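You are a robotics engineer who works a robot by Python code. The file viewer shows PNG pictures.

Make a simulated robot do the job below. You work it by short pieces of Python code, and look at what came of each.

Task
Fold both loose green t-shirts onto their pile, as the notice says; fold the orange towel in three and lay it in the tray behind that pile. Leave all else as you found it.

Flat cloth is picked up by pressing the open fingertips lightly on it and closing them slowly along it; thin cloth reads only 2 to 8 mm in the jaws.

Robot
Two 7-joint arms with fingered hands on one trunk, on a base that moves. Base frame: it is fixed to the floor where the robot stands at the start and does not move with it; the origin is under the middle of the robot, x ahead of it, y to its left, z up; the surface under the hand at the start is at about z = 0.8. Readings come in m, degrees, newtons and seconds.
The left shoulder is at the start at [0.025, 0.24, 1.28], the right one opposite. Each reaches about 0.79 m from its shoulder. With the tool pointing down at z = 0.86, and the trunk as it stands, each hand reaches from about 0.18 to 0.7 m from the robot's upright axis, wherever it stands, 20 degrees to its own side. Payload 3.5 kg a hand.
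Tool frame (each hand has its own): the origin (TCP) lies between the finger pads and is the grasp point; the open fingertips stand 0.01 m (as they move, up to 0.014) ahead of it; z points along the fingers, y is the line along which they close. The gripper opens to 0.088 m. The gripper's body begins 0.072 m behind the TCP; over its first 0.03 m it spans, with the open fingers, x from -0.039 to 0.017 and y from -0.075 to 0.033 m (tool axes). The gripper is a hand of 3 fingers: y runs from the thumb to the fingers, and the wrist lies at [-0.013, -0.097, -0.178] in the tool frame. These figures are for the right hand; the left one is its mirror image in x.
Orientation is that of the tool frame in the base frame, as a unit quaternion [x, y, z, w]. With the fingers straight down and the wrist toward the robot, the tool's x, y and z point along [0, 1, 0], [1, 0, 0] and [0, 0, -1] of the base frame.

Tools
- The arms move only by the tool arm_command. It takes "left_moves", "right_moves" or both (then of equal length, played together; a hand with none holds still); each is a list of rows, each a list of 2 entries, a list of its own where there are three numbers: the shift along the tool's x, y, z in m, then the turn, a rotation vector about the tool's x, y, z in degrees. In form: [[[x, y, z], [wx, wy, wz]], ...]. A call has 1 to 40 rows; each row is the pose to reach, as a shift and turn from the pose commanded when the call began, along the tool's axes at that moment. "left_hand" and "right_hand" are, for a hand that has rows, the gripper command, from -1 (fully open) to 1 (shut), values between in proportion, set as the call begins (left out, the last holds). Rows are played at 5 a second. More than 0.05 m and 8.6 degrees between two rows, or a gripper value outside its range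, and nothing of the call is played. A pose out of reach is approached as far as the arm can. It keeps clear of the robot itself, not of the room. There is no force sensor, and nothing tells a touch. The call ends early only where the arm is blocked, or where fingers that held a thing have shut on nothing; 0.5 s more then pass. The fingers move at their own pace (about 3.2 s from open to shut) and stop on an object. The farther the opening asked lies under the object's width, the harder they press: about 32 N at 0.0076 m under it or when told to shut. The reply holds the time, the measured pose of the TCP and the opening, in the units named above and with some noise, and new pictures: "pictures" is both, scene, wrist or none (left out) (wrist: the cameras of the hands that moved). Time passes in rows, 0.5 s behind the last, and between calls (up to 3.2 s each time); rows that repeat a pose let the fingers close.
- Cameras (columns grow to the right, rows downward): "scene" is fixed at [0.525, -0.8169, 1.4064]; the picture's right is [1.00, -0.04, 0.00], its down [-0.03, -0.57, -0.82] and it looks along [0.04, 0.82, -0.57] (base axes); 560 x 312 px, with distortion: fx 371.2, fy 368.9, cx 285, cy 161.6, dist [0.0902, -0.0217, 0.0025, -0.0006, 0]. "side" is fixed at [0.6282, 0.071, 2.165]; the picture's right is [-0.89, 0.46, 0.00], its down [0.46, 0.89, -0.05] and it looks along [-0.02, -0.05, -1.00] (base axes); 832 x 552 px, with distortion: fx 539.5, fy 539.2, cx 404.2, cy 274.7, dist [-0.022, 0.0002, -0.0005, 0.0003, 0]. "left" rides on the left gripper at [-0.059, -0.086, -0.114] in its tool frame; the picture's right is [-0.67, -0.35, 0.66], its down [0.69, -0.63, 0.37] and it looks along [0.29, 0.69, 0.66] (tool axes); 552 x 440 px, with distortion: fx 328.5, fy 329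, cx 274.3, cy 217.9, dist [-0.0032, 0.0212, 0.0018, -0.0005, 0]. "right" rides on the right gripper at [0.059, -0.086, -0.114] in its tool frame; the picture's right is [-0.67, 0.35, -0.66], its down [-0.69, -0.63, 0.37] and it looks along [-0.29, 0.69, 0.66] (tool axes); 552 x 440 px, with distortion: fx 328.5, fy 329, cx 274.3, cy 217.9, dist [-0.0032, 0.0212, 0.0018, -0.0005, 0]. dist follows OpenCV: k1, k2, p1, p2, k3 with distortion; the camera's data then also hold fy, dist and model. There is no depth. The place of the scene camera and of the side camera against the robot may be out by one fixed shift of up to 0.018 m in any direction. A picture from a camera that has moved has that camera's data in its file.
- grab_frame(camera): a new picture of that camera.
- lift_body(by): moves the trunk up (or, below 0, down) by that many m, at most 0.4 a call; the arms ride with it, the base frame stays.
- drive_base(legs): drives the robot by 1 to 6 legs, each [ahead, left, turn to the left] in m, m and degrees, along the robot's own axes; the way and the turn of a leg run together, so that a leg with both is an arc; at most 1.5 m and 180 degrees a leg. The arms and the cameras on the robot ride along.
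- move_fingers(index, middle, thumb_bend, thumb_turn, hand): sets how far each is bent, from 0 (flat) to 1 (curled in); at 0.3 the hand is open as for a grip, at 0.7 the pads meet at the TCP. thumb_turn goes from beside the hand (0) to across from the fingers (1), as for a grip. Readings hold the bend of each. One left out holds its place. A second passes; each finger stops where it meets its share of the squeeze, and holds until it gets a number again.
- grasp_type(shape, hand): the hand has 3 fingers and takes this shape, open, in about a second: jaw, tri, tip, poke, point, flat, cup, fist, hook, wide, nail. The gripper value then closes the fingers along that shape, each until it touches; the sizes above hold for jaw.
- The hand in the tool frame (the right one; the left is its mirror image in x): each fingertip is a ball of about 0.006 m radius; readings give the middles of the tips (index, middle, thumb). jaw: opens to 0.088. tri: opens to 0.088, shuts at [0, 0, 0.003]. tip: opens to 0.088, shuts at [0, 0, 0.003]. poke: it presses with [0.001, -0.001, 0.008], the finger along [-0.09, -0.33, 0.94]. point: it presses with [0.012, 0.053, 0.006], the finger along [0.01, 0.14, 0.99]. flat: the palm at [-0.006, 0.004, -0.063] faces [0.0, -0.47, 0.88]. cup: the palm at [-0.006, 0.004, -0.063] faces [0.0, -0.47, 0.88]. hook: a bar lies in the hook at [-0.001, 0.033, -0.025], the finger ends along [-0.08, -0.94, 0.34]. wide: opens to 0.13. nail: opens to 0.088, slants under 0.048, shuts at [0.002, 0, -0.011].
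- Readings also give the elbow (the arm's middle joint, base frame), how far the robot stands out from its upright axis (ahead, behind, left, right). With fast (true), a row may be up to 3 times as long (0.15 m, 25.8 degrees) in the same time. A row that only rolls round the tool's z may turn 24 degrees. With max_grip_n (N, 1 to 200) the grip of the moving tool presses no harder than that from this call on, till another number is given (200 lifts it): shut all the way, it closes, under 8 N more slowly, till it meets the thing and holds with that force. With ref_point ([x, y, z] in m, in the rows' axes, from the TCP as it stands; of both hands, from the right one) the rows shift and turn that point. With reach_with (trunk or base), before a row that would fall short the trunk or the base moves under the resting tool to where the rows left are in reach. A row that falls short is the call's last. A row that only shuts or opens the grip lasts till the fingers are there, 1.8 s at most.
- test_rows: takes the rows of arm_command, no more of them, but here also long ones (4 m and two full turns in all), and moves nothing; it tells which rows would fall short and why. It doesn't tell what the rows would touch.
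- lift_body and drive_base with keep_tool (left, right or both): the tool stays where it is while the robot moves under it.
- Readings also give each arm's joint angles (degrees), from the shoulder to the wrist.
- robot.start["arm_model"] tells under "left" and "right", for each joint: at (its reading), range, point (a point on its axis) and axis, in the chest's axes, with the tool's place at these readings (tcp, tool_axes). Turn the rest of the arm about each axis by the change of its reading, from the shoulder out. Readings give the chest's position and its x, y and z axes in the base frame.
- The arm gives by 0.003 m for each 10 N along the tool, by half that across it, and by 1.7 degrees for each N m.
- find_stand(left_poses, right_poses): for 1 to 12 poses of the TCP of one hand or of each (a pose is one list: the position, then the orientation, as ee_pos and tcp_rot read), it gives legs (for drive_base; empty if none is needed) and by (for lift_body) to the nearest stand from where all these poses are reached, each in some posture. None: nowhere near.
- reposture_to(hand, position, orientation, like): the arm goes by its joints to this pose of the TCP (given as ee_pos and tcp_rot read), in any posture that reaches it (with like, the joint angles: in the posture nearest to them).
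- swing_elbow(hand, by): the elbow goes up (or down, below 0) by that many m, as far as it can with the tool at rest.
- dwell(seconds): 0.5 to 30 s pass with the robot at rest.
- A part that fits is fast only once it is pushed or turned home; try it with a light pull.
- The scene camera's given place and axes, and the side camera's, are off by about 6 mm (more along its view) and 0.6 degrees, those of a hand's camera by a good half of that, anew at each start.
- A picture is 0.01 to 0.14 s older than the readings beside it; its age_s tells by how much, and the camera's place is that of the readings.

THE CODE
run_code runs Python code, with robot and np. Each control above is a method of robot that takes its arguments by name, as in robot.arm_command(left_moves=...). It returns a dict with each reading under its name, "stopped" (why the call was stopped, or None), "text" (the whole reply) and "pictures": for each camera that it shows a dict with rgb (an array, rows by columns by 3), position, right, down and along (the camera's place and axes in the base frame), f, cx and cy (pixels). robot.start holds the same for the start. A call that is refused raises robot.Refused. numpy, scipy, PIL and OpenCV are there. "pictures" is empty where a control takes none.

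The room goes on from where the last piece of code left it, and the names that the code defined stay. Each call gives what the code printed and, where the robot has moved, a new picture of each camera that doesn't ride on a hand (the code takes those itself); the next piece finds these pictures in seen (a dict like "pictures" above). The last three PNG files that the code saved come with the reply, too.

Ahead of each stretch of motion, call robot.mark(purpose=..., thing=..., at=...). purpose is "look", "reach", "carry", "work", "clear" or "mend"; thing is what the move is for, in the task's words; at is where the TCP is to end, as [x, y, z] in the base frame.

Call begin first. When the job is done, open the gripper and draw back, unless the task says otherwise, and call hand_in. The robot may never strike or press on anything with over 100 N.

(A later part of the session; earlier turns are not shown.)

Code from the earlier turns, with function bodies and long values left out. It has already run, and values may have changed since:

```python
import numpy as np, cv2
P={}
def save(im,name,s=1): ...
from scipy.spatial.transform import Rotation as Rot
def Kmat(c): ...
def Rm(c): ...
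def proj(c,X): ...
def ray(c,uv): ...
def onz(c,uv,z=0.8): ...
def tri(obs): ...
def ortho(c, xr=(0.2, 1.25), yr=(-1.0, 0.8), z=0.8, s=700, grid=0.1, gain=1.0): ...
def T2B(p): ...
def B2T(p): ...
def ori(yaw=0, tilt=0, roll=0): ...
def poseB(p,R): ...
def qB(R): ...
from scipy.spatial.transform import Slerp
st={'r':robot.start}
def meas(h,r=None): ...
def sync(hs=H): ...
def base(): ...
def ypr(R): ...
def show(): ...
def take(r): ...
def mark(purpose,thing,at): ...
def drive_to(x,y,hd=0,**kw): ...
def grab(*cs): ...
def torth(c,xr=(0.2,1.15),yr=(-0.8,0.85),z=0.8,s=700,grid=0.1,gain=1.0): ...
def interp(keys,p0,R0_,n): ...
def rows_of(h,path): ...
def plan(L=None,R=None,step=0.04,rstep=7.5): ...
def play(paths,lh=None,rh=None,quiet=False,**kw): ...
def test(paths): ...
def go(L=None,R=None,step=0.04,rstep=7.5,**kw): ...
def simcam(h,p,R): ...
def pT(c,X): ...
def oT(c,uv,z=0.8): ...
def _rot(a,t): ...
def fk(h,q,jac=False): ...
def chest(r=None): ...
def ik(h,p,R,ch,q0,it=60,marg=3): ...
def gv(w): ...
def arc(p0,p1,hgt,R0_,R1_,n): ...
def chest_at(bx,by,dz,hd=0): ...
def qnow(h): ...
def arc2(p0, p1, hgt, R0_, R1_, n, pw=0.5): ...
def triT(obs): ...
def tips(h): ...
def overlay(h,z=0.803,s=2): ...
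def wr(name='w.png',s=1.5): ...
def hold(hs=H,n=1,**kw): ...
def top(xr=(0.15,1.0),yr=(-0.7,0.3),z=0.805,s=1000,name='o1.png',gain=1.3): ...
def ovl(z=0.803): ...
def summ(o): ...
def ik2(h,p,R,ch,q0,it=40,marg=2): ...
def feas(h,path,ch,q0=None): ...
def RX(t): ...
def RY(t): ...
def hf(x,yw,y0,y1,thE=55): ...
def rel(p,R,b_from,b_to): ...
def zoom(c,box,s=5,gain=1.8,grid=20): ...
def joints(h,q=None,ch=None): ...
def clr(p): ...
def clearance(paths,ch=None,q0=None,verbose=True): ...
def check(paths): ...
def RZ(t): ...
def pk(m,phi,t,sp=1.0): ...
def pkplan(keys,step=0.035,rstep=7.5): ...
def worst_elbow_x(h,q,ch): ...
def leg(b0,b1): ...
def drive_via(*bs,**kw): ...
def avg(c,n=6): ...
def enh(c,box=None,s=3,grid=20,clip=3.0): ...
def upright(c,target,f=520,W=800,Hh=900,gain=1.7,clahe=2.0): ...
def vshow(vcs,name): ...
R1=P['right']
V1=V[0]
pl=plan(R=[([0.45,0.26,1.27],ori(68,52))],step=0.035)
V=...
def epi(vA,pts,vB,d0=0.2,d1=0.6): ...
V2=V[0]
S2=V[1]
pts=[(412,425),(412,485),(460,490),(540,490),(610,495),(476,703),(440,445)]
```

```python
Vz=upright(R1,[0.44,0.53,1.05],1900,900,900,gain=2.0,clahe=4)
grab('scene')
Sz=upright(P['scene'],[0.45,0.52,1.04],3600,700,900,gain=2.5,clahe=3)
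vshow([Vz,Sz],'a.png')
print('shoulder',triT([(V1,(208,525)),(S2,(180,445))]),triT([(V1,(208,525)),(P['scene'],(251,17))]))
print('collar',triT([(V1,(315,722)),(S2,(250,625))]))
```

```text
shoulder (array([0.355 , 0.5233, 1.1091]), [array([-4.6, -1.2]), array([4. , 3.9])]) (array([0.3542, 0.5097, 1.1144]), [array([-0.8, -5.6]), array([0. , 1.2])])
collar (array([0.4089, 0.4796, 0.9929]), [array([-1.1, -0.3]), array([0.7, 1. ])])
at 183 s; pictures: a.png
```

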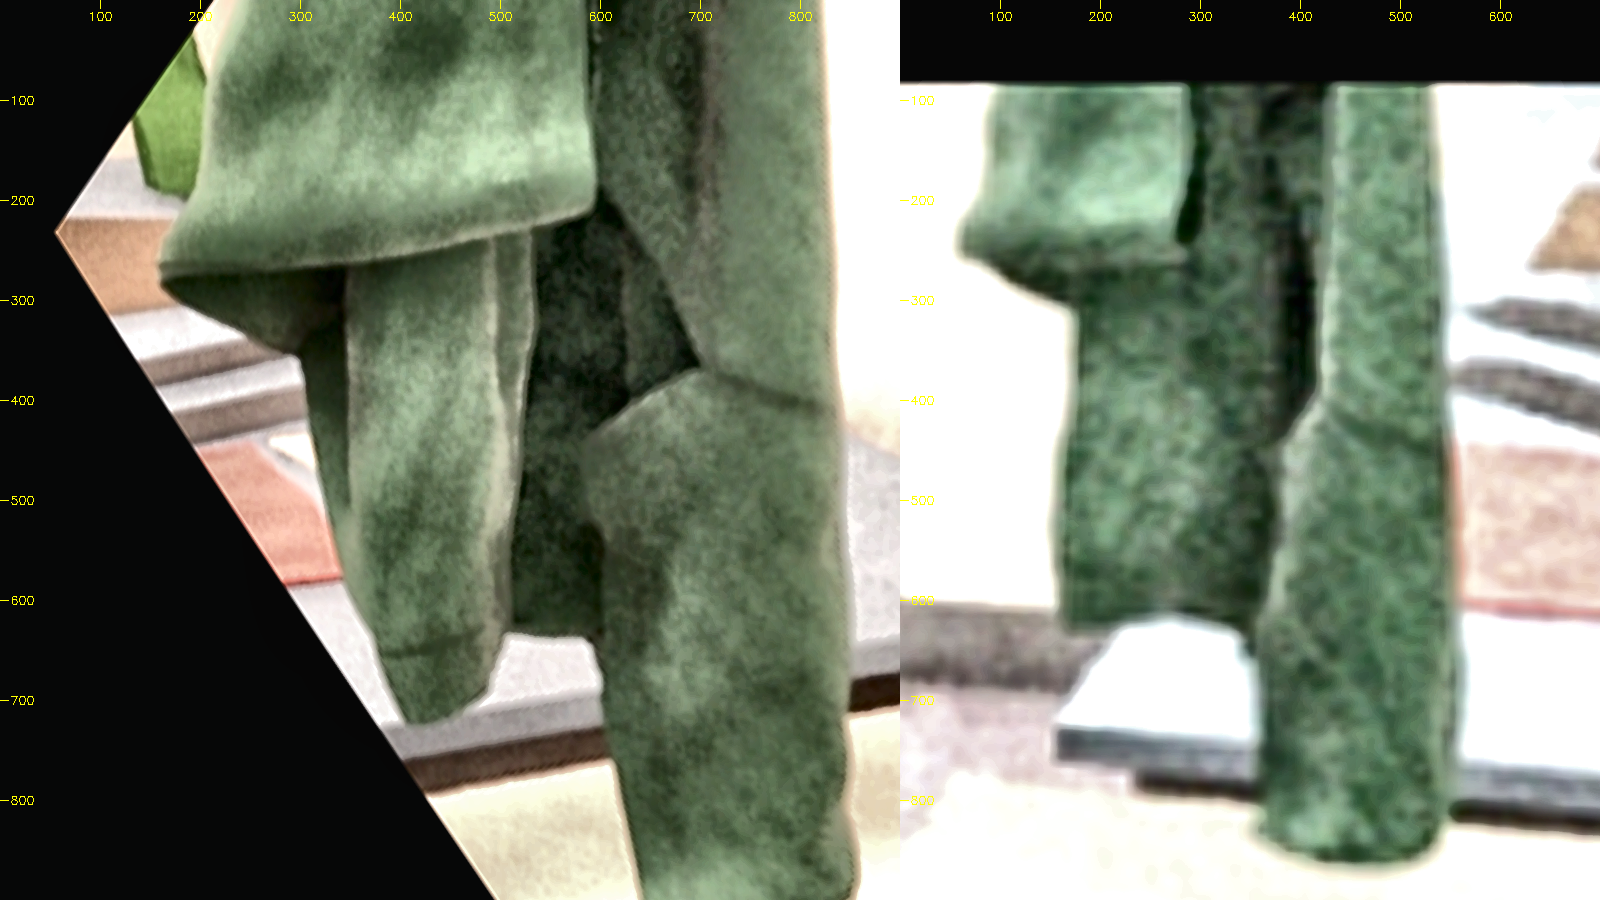

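```python
def zy(z,y):
    z=np.asarray(z,float);z/=np.linalg.norm(z);y=np.asarray(y,float);y=y-z*(y@z);y/=np.linalg.norm(y);return np.c_[np.cross(y,z),y,z]
G=np.array([0.443,0.494,1.146])
mark('reach','t-shirt, near cuff',G)
for a in (45,38,30):
    O=zy([-np.sin(np.radians(a)),np.cos(np.radians(a)),-0.15],[np.cos(np.radians(a)),np.sin(np.radians(a)),0])
    pre=G-0.085*O[:,2]+[0,-0.015,0]
    pl=plan(R=[(pre,O)],step=0.035,rstep=8.3); p2={'right':pl['right']+interp([(G,O)],pre,O,[4])}
    if check(p2): print(a); break
else: a=None
if a:
    play(pl,rh=gv(0.052)); grab('right','side'); 
    V3=upright(P['right'],[0.45,0.50,1.16],600,900,900); vshow([V3],'a.png'); save(P['right']['rgb'],'r.png',1.6)
```

```text
clear right {'elbow': 0.223, 'fore': 0.244, 'wrist': 0.308, 'cam': 0.397} ikerr 0.0
45
t 186.5 stopped None base [-0.079  0.5    1.266] chest [-0.083  0.499  1.21 ]
  left [0.4501 0.5189 1.6811] err [ 0.0001 -0.0011  0.0011] ypr [-45.1  74.7  -0.1] w 0.0 elb [0.24 0.73 1.37] q [114, 26, -2, 61, 68, -60, 20]
  right [0.5023 0.4193 1.1585] err [-0.0002 -0.0003 -0.0001] ypr [45.6  0.1 81.2] w 0.0518 elb [0.27 0.22 1.15] q [74, 24, -6, 30, 149, -118, 43]
at 187 s; pictures: scene, side, a.png, r.png
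```

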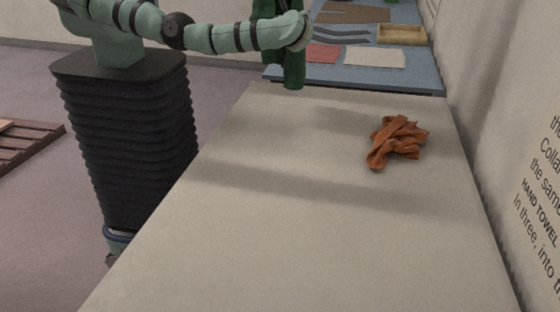

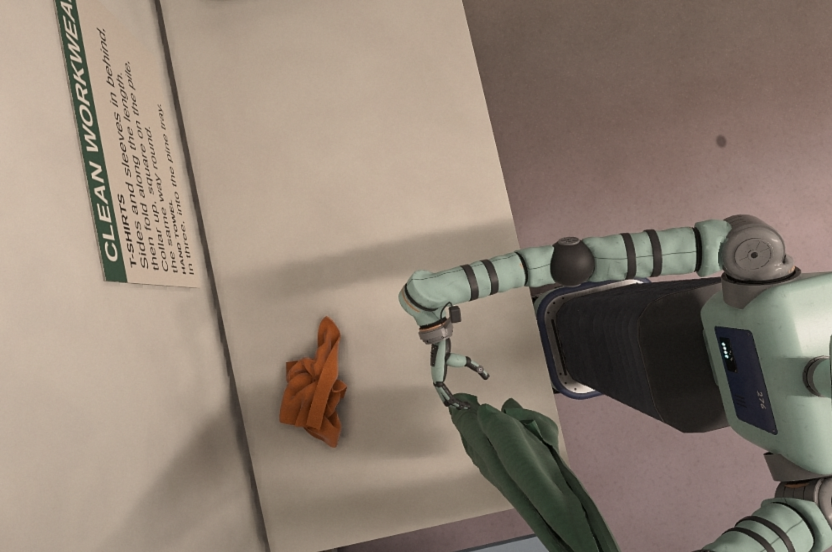

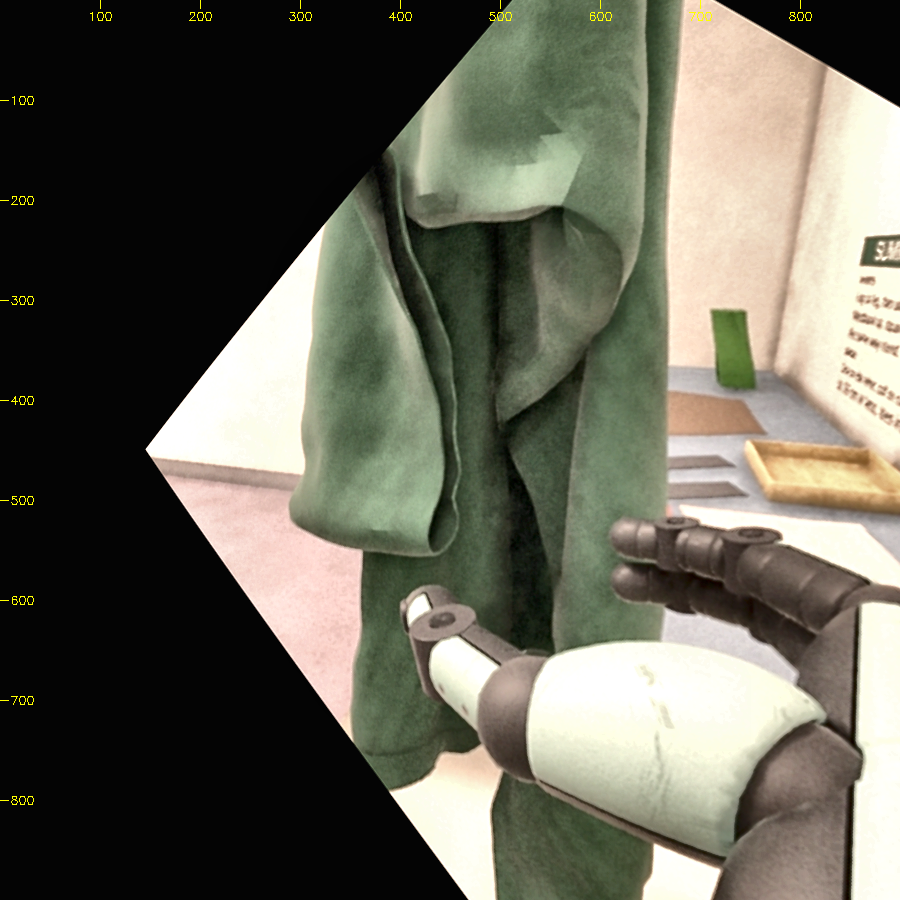

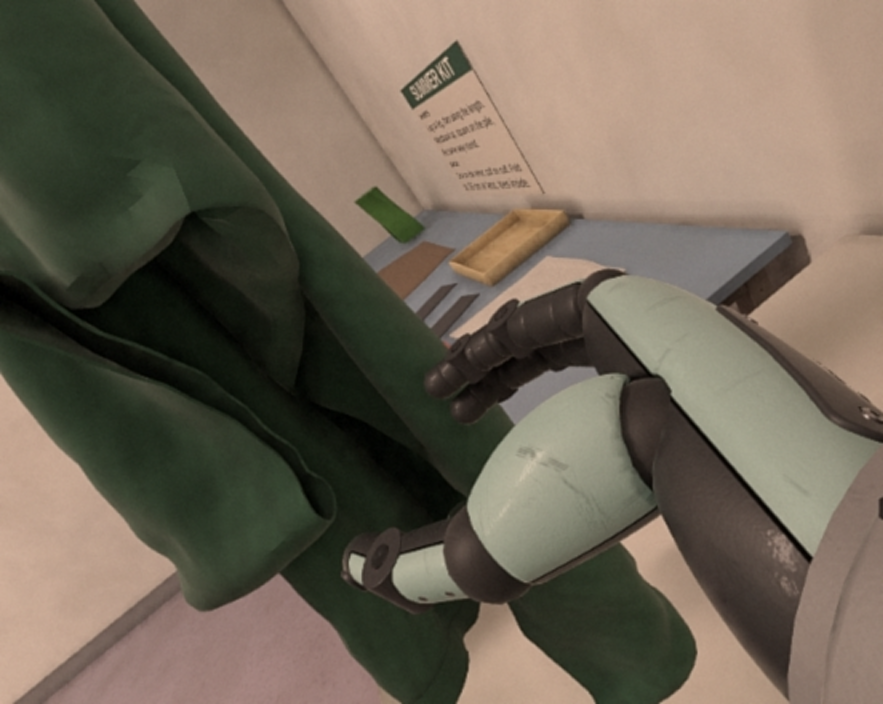

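```python
print(triT([(V3,(440,555)),(V2,(476,703))]),triT([(V3,(440,555)),(V2,(476,703)),(V1,(390,496))]))
print('far seam kink',triT([(V3,(498,423)),(V2,(475,592))]))
def draw(v,Xs,col=(255,0,0)):
    o=dict(v);im=v['rgb'].copy()
    for X in Xs:
        u=pT(v,X);cv2.circle(im,tuple(map(int,u)),4,col,2)
    o['rgb']=im;return o
G=np.array([0.443,0.495,1.144])
tp=G+np.array(st['r']['right_fingertips'])@O.T; print(tp)
grab('right');V3b=upright(P['right'],[0.45,0.50,1.16],600,900,900)
vshow([draw(draw(V3b,tp),[G],(255,255,0)),draw(draw(V2,tp),[G],(255,255,0))|{'rgb':draw(draw(V2,tp),[G],(255,255,0))['rgb'][:900]}],'a.png')
```

```text
(array([0.4569, 0.465 , 1.1328]), [array([0. , 0.3]), array([-0.1, -0.2])]) (array([0.4561, 0.4707, 1.1292]), [array([2.8, 1.7]), array([-5. ,  2.4]), array([ 2.9, -2.9])])
far seam kink (array([0.4692, 0.499 , 1.1781]), [array([  0.5, -13.6]), array([1.2, 8.8])])
[[0.4622 0.5211 1.1481]
 [0.4628 0.5194 1.134 ]
 [0.418  0.4743 1.143 ]]
at 187 s; pictures: a.png
```

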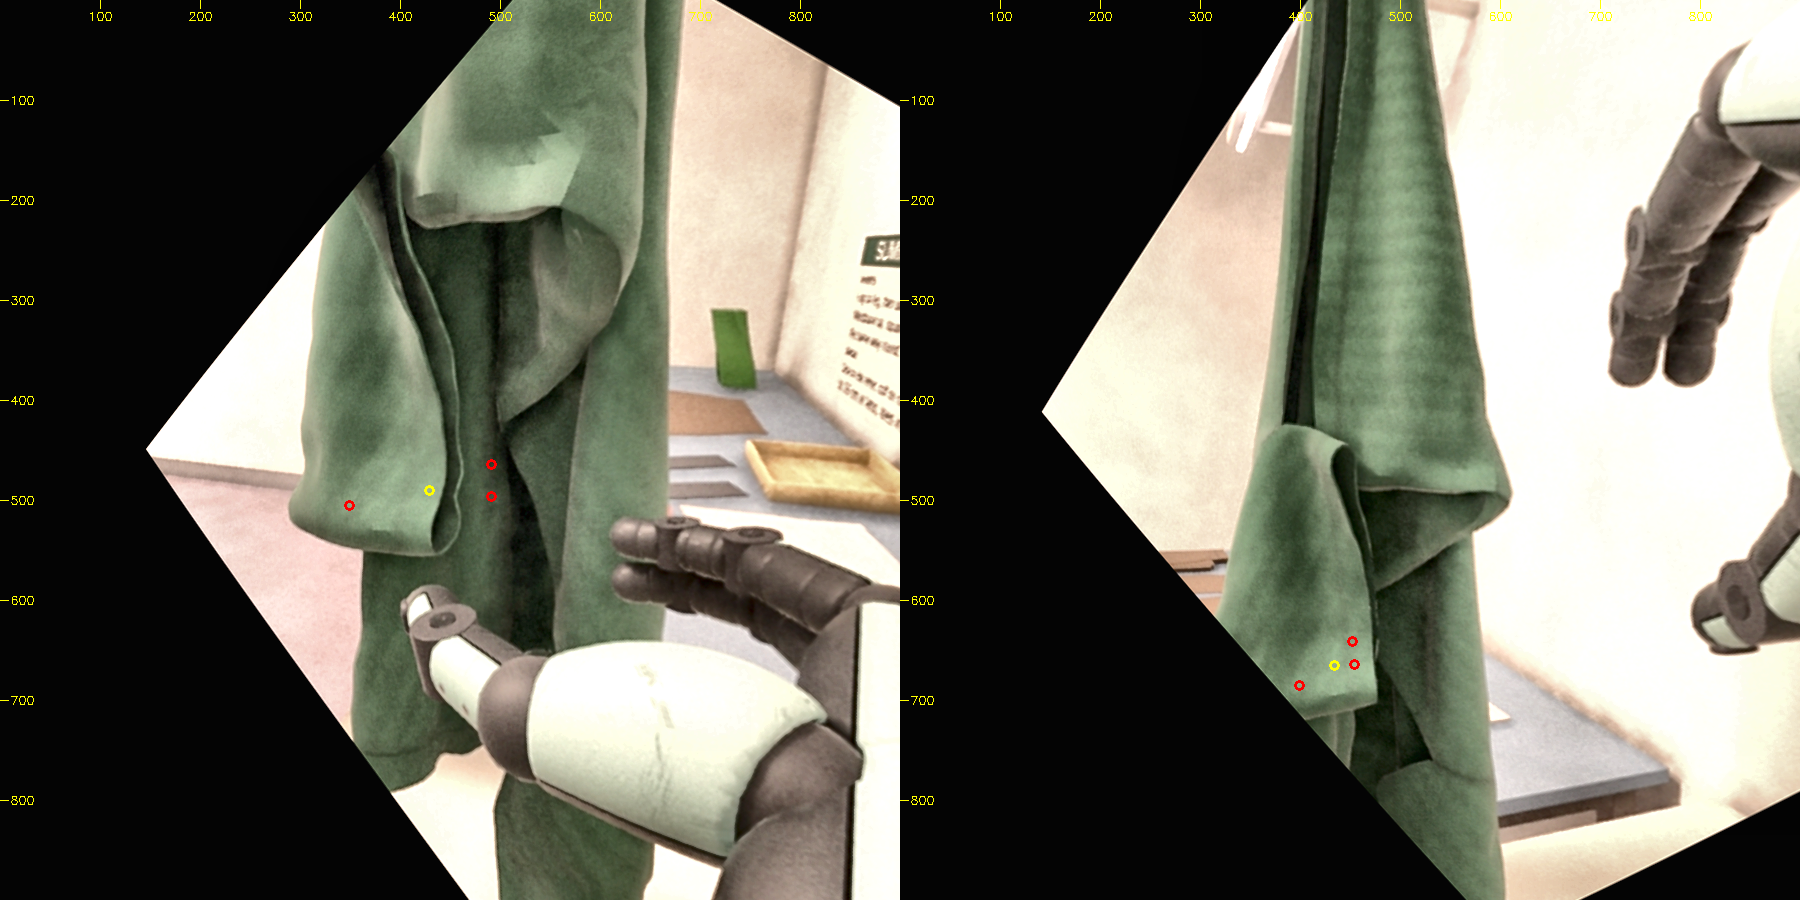

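```python
G=np.array([0.436,0.478,1.151])
go(R=[(G,O)],step=0.02,pictures='wrist'); a1=P['right']['rgb'].copy()
hold(('right',),rh=1,pictures='wrist')
save(np.clip(np.hstack([a1,P['right']['rgb']])*1.6,0,255).astype(np.uint8),'w.png',1.5)
```

```text
t 189.2 stopped None base [-0.079  0.5    1.266] chest [-0.084  0.5    1.209]
  left [0.4501 0.5192 1.6811] err [ 0.0001 -0.0008  0.0011] ypr [-45.1  74.7  -0.1] w 0.0 elb [0.24 0.73 1.37] q [114, 26, -2, 61, 68, -60, 20]
  right [0.4353 0.4773 1.1504] err [-0.0007 -0.0007 -0.0006] ypr [45.5  0.1 81.4] w 0.0518 elb [0.23 0.22 1.06] q [56, 19, -6, 69, 138, -102, 54]
t 191.9 stopped None base [-0.079  0.5    1.266] chest [-0.084  0.5    1.209]
  left [0.4502 0.5192 1.6811] err [ 0.0002 -0.0008  0.0011] ypr [-45.1  74.7  -0.1] w 0.0 elb [0.24 0.73 1.37] q [114, 26, -2, 61, 68, -60, 20]
  right [0.4353 0.4773 1.1505] err [-0.0007 -0.0007 -0.0005] ypr [45.5  0.1 81.4] w 0.0 elb [0.23 0.22 1.06] q [56, 19, -6, 69, 138, -102, 54]
at 192 s; pictures: scene, side, w.png
```

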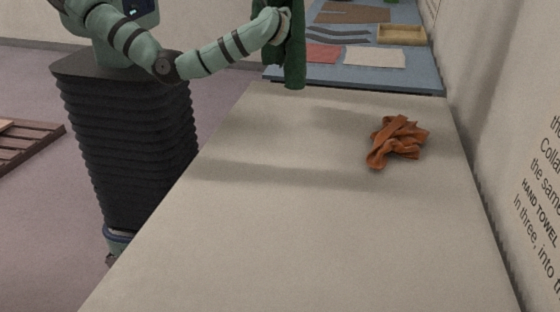

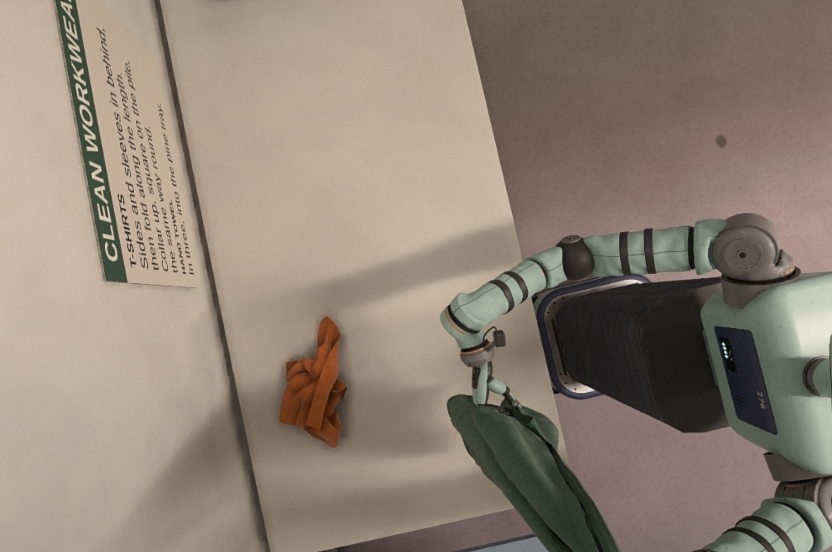

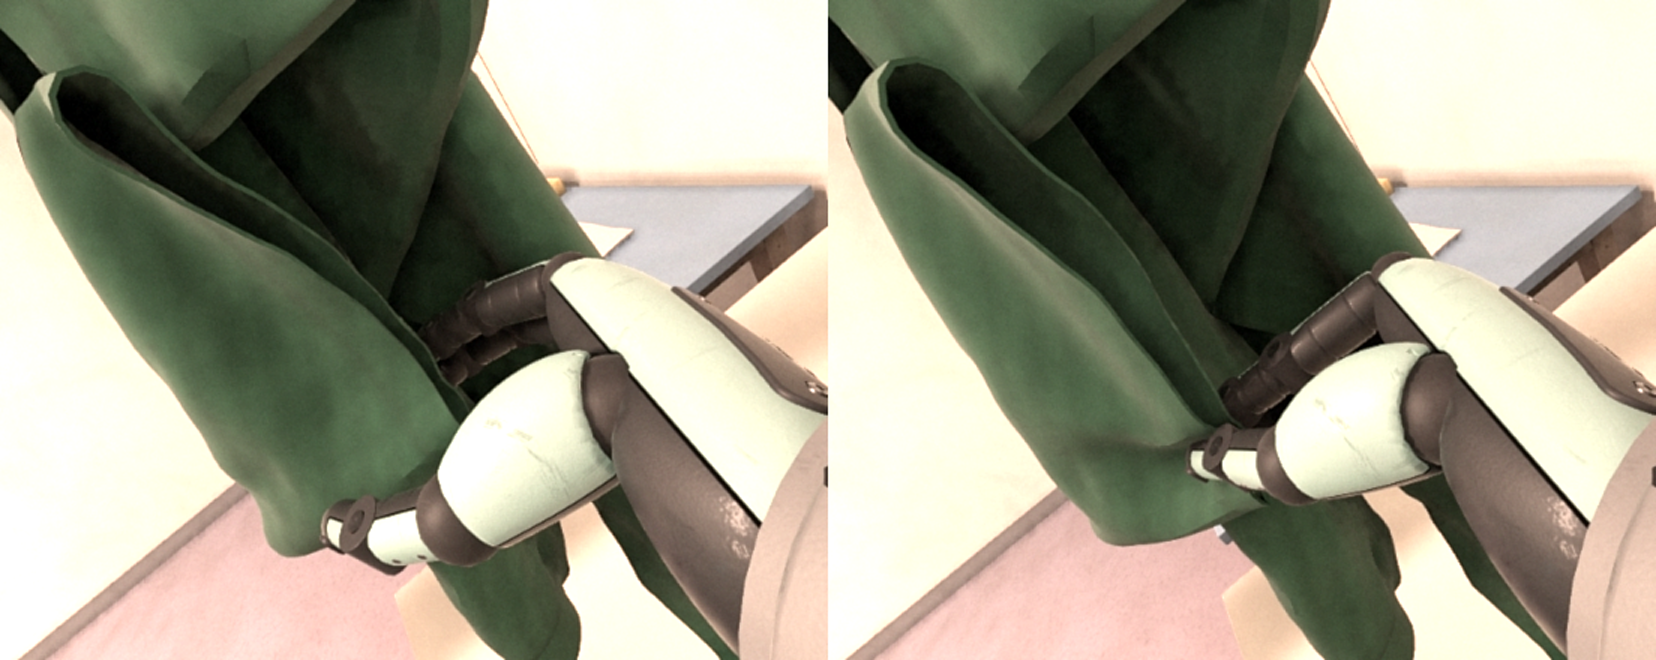

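```python
mark('work','spread the t-shirt between cuff and hem corner',[0.42,0.25,1.6])
def pair(mid,ang,d):
    u=np.array([0,np.cos(np.radians(ang)),np.sin(np.radians(ang))])*d/2; return np.asarray(mid)+u,np.asarray(mid)-u
ks=[pair([0.44,0.49,1.45],65,0.50),pair([0.43,0.49,1.50],35,0.50),pair([0.42,0.495,1.53],8,0.505),pair([0.42,0.5,1.535],-13,0.515)]
ORs=[Slerp([0,1],Rot.from_matrix([O,ori(5,58)]))(t).as_matrix() for t in(0.2,0.5,0.8,1)]
OLs=[ori(-42,74),ori(-35,68),ori(-28,58),ori(-25,50)]
pl=plan(L=[(k[0],o) for k,o in zip(ks,OLs)],R=[(k[1],o) for k,o in zip(ks,ORs)],step=0.028,rstep=7)
if check(pl):
    play(pl,pictures='wrist'); wr()
```

```text
clear left {'elbow': 0.429, 'fore': 0.487, 'wrist': 0.668, 'cam': 0.659} ikerr 0.0
 clear right {'elbow': 0.224, 'fore': 0.251, 'wrist': 0.337, 'cam': 0.421} ikerr 0.0
t 197.1 stopped None base [-0.079  0.5    1.266] chest [-0.085  0.5    1.21 ]
  left [0.4203 0.7503 1.478 ] err [ 0.0003 -0.0006  0.0009] ypr [-24.9  50.   -0.1] w 0.0 elb [0.2  0.92 1.25] q [80, 55, 6, 101, 93, -99, 47]
  right [0.4196 0.2498 1.5929] err [-0.0004  0.0007 -0.    ] ypr [ 4.7 58.1 -0. ] w 0.0 elb [0.21 0.11 1.34] q [102, 57, -9, 92, 74, -106, 59]
at 197 s; pictures: scene, side, w.png
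```

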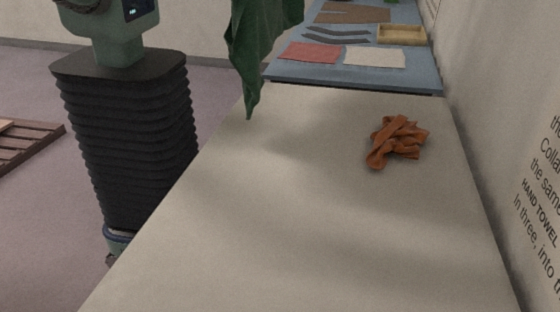

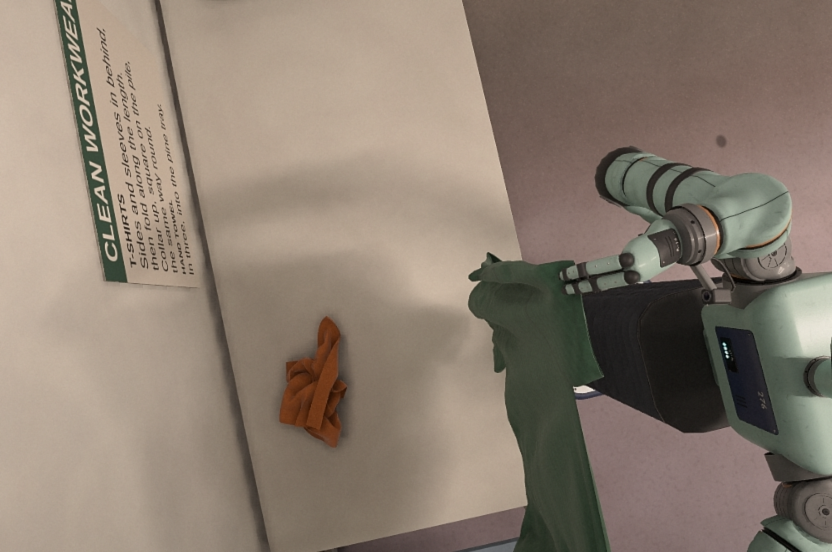

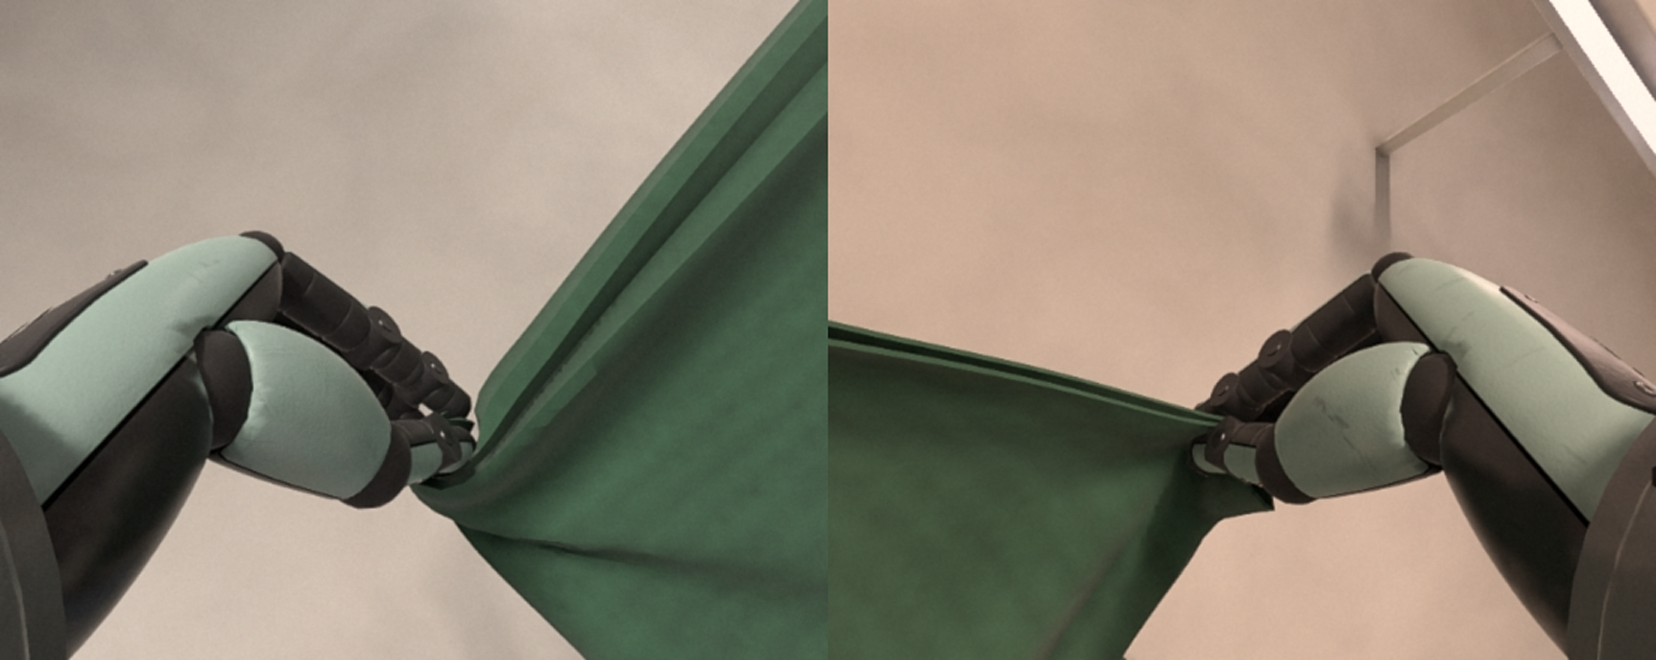

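```python
mark('carry','spread t-shirt to the free part of the table',[0.45,-0.33,1.59])
drive_to(-0.05,-0.08,0); show()
grab('side','scene')
V=[upright(P['side'],[0.45,-0.1,1.25],900,900,900,clahe=3),upright(P['scene'],[0.45,-0.25,1.05],700,700,900,clahe=3)]
vshow(V,'a.png')
```

```text
t 201.4 stopped None base [-0.059 -0.067 -0.634] chest [-0.06  -0.068  1.21 ]
  left [0.4512 0.168  1.4781] err [0. 0. 0.] ypr [-26.6  49.8  -0. ] w 0.0 elb [0.24 0.35 1.25] q [80, 55, 6, 101, 93, -99, 47]
  right [ 0.4361 -0.3325  1.5927] err [0. 0. 0.] ypr [ 3.1 58.1  0. ] w 0.0 elb [ 0.22 -0.46  1.34] q [102, 57, -9, 92, 74, -106, 59]
at 202 s; pictures: scene, side, a.png
```

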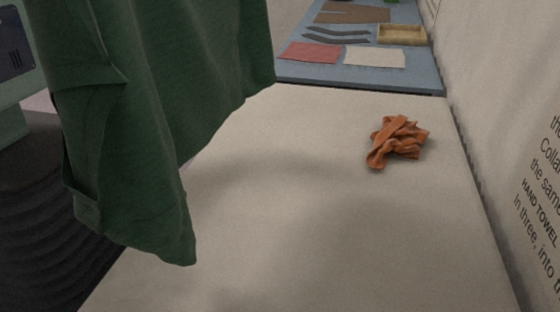

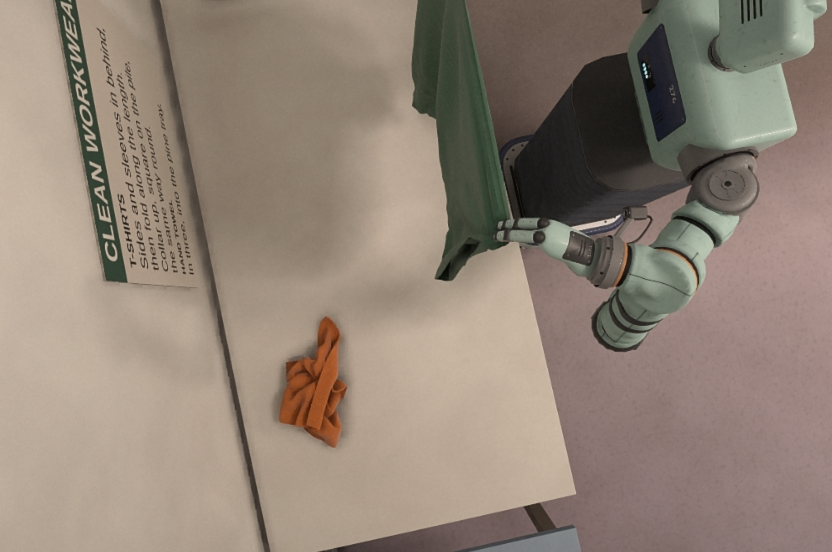

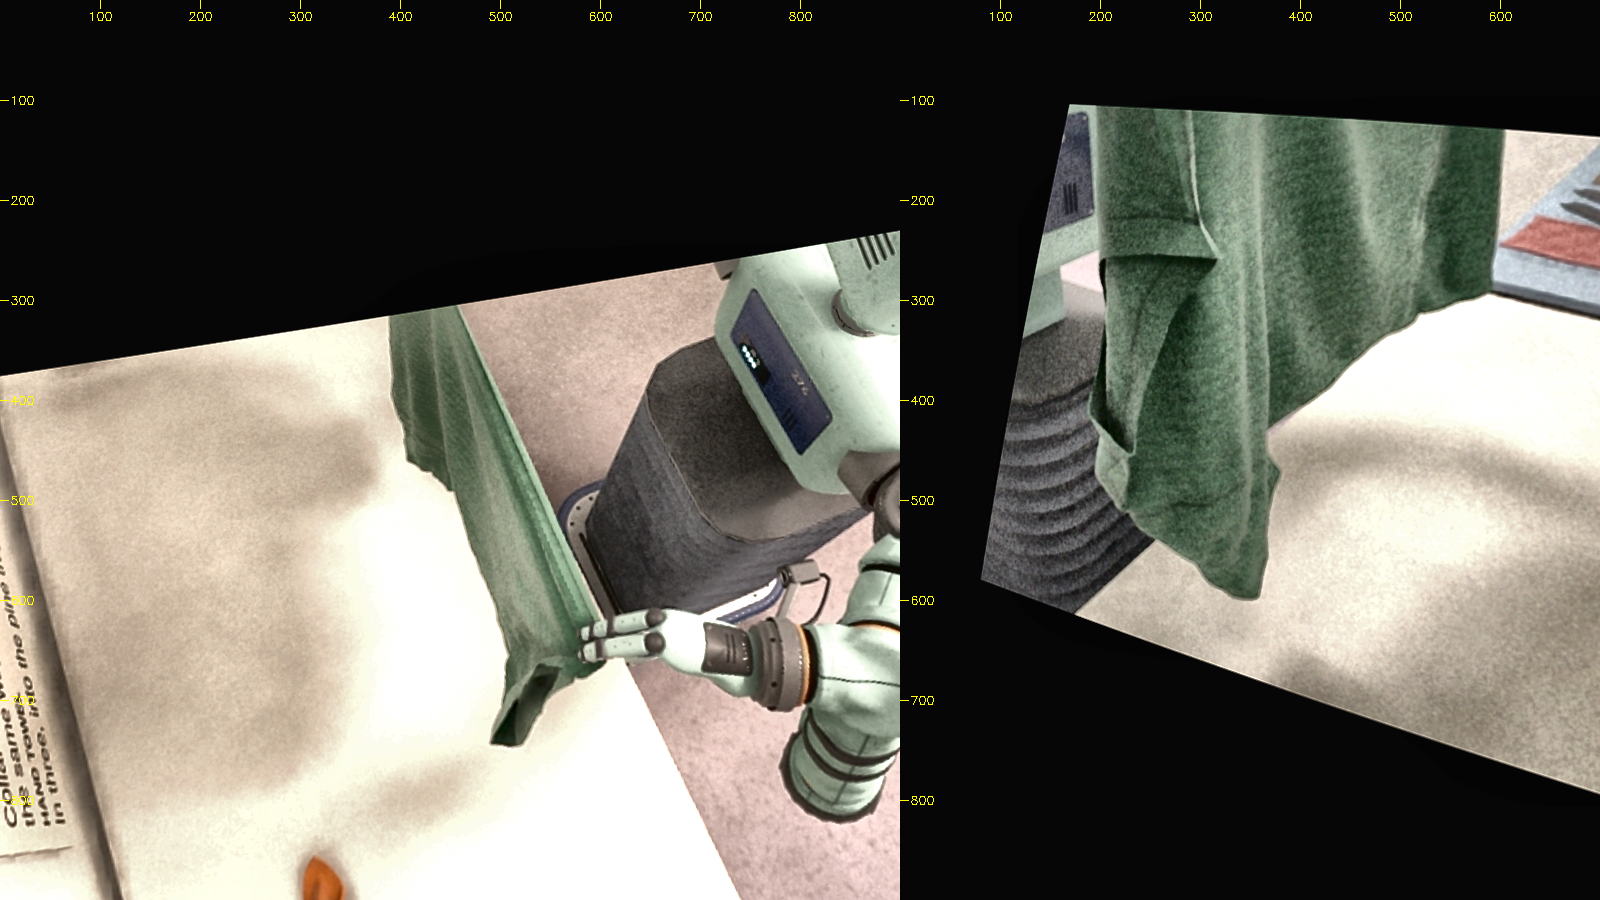

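```python
mark('work','lay the t-shirt flat, face down',[0.84,-0.335,1.56])
drive_to(0.10,-0.08,0)
for x in (0.85,0.835,0.82):
    pl=plan(L=[([x,0.172,1.525],ori(-15,72))],R=[([x,-0.338,1.56],ori(3,75))],step=0.025)
    if check(pl): print(x);break
play(pl)
grab('side','scene')
V=[upright(P['side'],[0.85,-0.1,1.25],900,900,900,clahe=3),upright(P['scene'],[0.85,-0.25,1.05],600,700,900,clahe=3)]
vshow(V,'a.png')
```

```text
clear left {'elbow': 0.391, 'fore': 0.423, 'wrist': 0.362, 'cam': 0.345} ikerr 0.0
 clear right {'elbow': 0.454, 'fore': 0.43, 'wrist': 0.369, 'cam': 0.335} ikerr 0.0
0.85
t 208.2 stopped None base [ 0.102 -0.08  -0.334] chest [ 0.1   -0.081  1.21 ]
  left [0.8493 0.1727 1.526 ] err [-0.0007  0.0007  0.001 ] ypr [-14.8  71.9   0.1] w 0.0 elb [0.44 0.22 1.3 ] q [98, 35, 2, 41, 60, -37, -12]
  right [ 0.8487 -0.3381  1.561 ] err [-0.0013 -0.0001  0.001 ] ypr [ 3.3 75.   0.1] w 0.0 elb [ 0.43 -0.39  1.33] q [103, 39, -20, 40, 35, -28, 23]
at 209 s; pictures: scene, side, a.png
```

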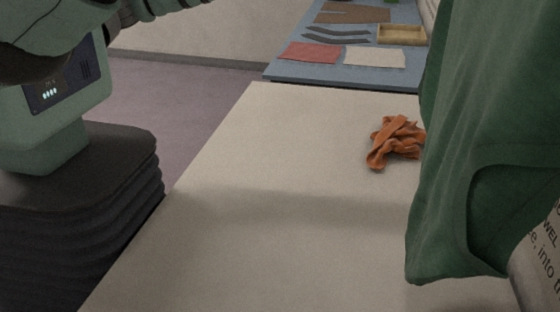

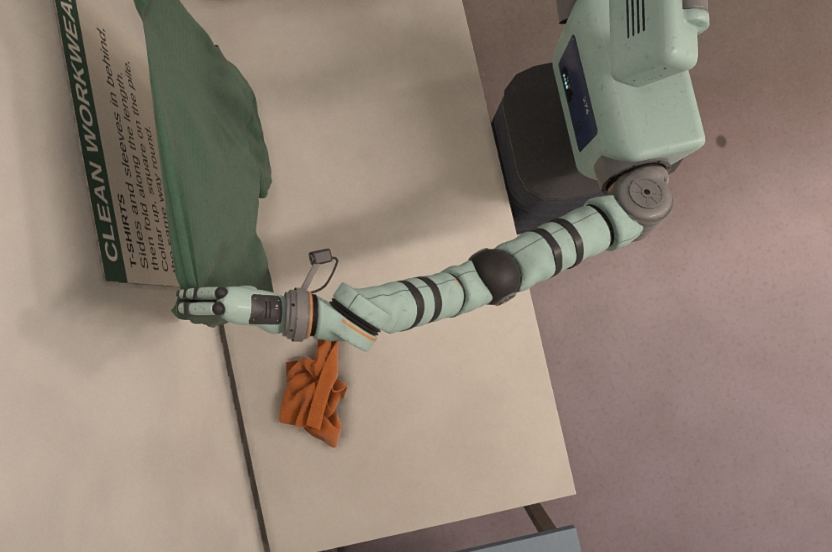

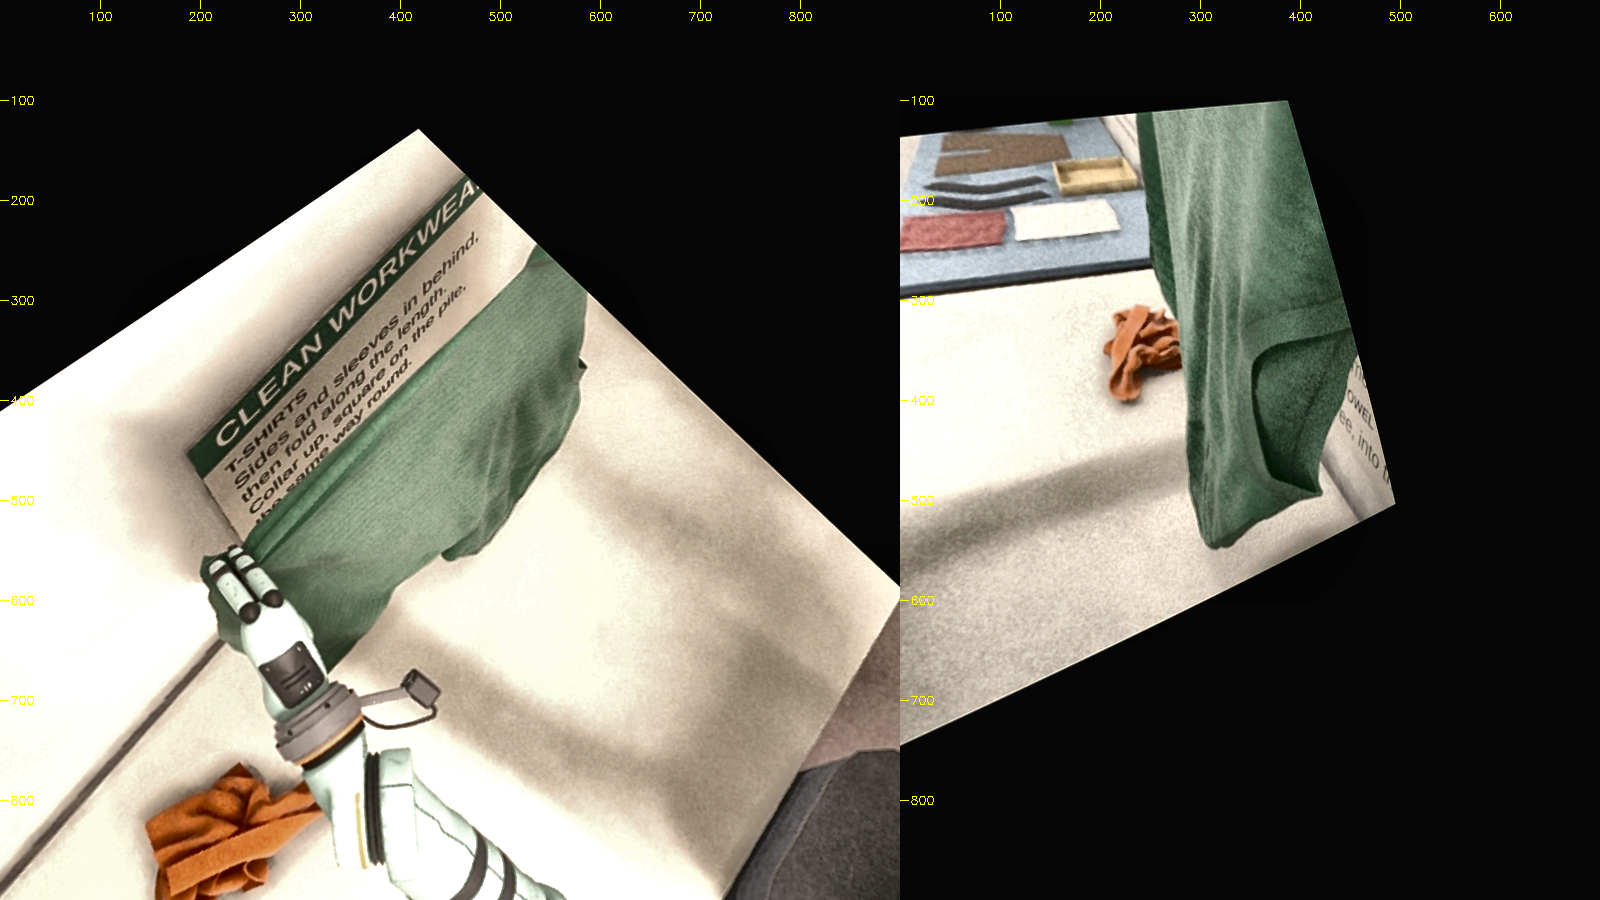

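```python
pl=plan(L=[([0.875,0.170,1.485],ori(-15,70)),([0.75,0.168,1.30],ori(-15,55)),([0.555,0.166,1.105],ori(-15,35))],
        R=[([0.875,-0.338,1.54],ori(3,73)),([0.745,-0.337,1.40],ori(5,60)),([0.55,-0.337,1.215],ori(10,42))],step=[0.02,0.03,0.03])
if check(pl):
    play(pl,pictures='wrist'); wr(); top(xr=(0.2,1.05),yr=(-0.65,0.4),s=1000)
```

```text
clear left {'elbow': 0.151, 'fore': 0.196, 'wrist': 0.338, 'cam': 0.321} ikerr 0.0
 clear right {'elbow': 0.232, 'fore': 0.293, 'wrist': 0.346, 'cam': 0.312} ikerr 0.0059
t 216.6 stopped None base [ 0.102 -0.08  -0.334] chest [ 0.097 -0.081  1.21 ]
  left [0.5539 0.1658 1.1054] err [-0.0011 -0.0002  0.0004] ypr [-14.9  34.7   0.1] w 0.0 elb [0.23 0.33 0.98] q [16, 35, 10, 142, 61, -90, 44]
  right [ 0.5498 -0.338   1.2139] err [-0.0002 -0.001  -0.0011] ypr [10.  42.1 -0.1] w 0.0 elb [ 0.24 -0.59  1.13] q [26, 69, 7, 144, 64, -82, 73]
at 218 s; pictures: scene, side, w.png, o1.png
```

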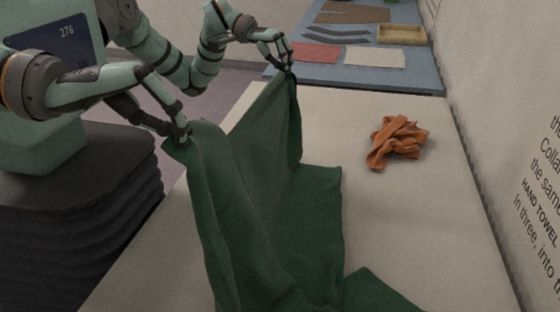

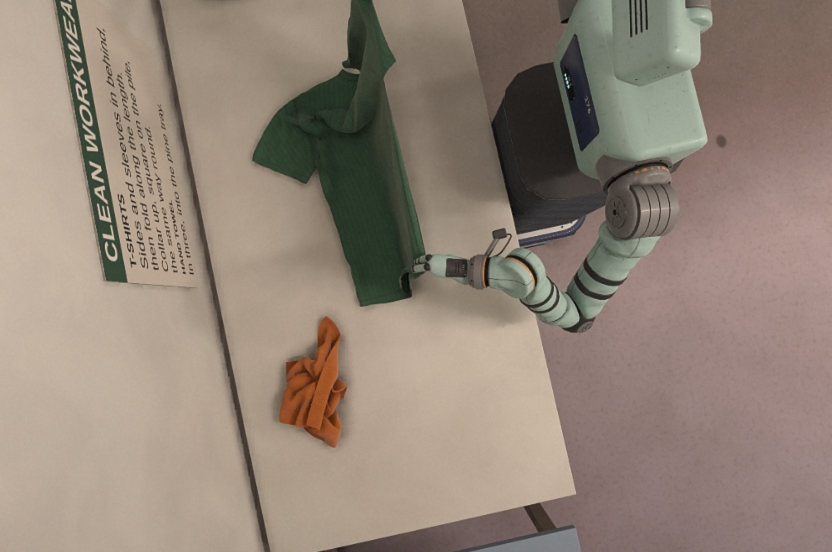

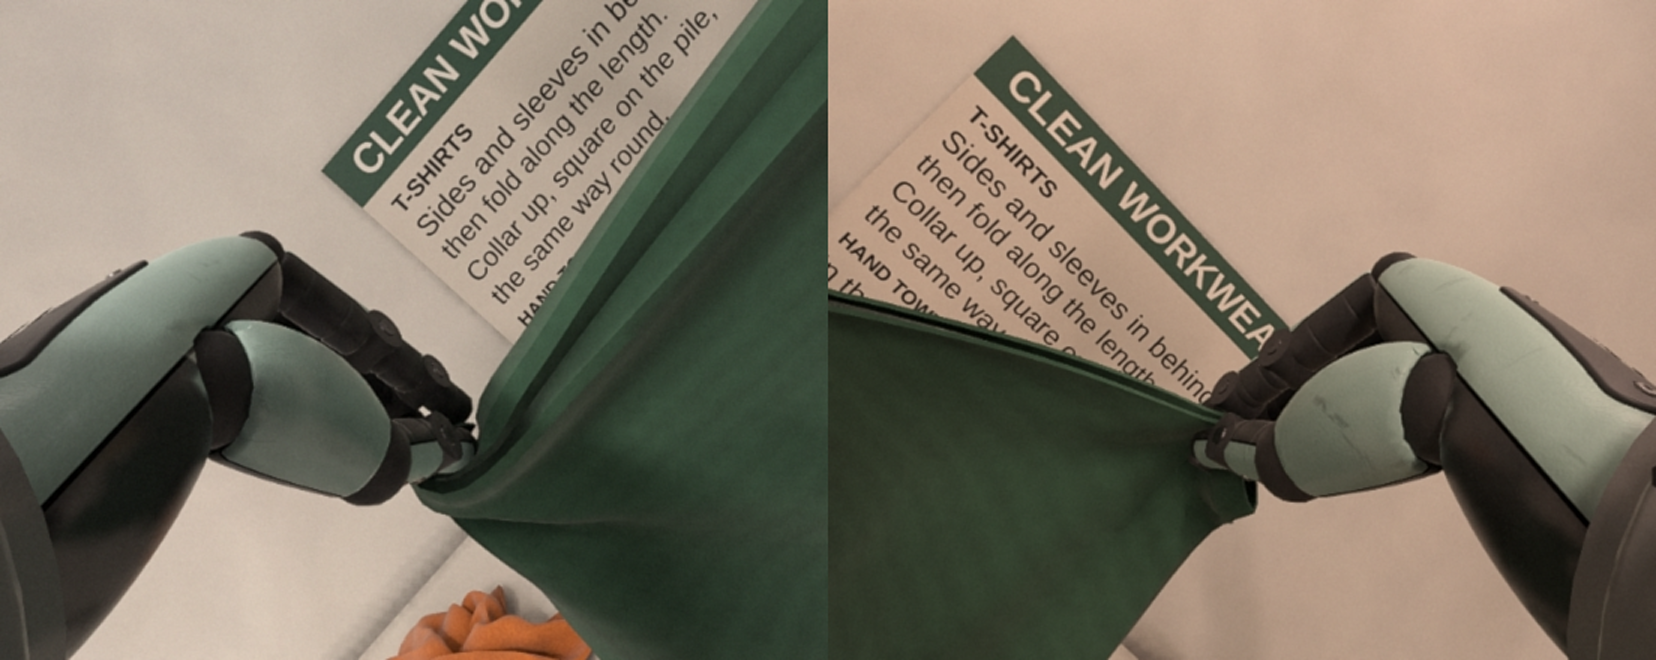

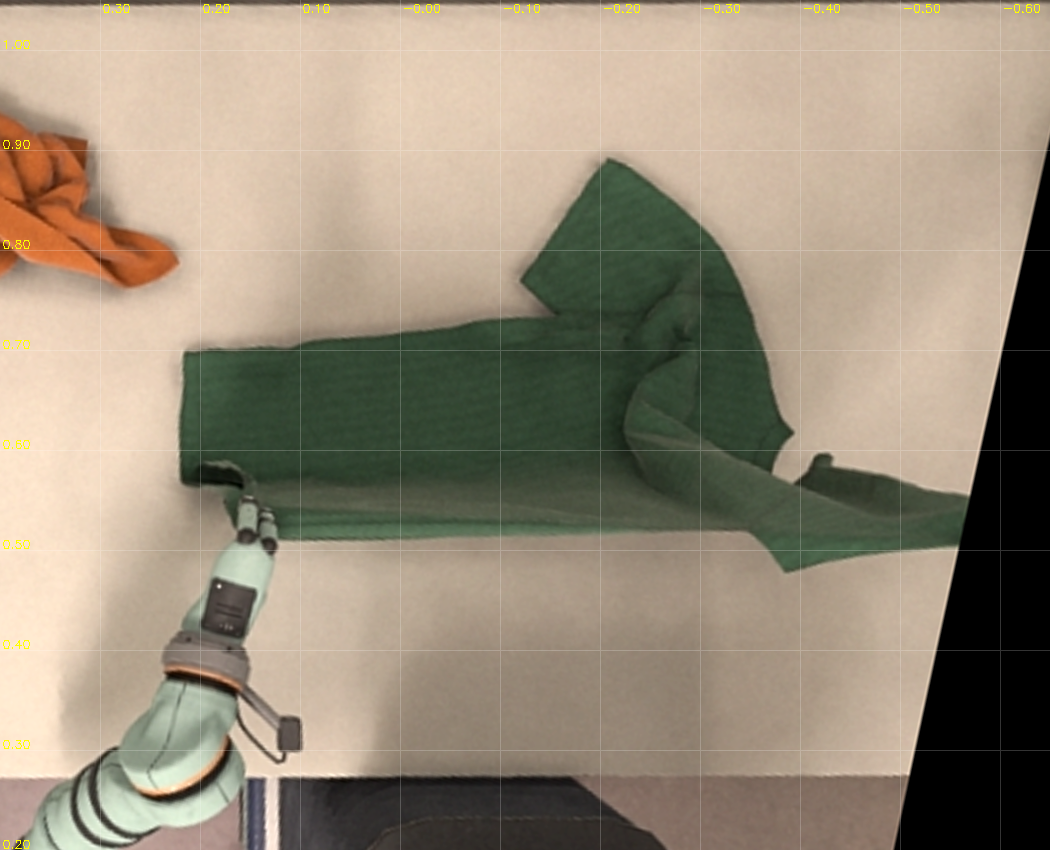

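```python
mark('mend','draw the pleat out of the t-shirt',[0.55,-0.21,1.215])
pl=plan(L=[([0.66,0.175,1.26],ori(-15,50)),([0.745,0.235,1.37],ori(-15,60)),([0.745,0.295,1.33],ori(-15,57))],
        R=[([0.63,-0.335,1.30],ori(8,50)),([0.70,-0.275,1.375],ori(5,58)),([0.70,-0.215,1.365],ori(5,57))],step=[0.03,0.028,0.02])
if check(pl):
    play(pl); top(xr=(0.2,1.05),yr=(-0.65,0.5),s=1000)
```

```text
clear left {'elbow': 0.141, 'fore': 0.196, 'wrist': 0.358, 'cam': 0.341} ikerr 0.0
 clear right {'elbow': 0.269, 'fore': 0.317, 'wrist': 0.439, 'cam': 0.427} ikerr 0.0
t 222.6 stopped None base [ 0.102 -0.08  -0.334] chest [ 0.099 -0.079  1.209]
  left [0.7433 0.2965 1.3301] err [-0.0017  0.0015  0.0001] ypr [-15.   56.9   0. ] w 0.0 elb [0.38 0.34 1.12] q [55, 46, 17, 88, 74, -65, 7]
  right [ 0.6991 -0.2148  1.3653] err [-0.0009  0.0002  0.0003] ypr [ 5.3 57.  -0.2] w 0.0 elb [ 0.43 -0.45  1.19] q [74, 42, -23, 110, 40, -90, 73]
at 223 s; pictures: scene, side, o1.png
```

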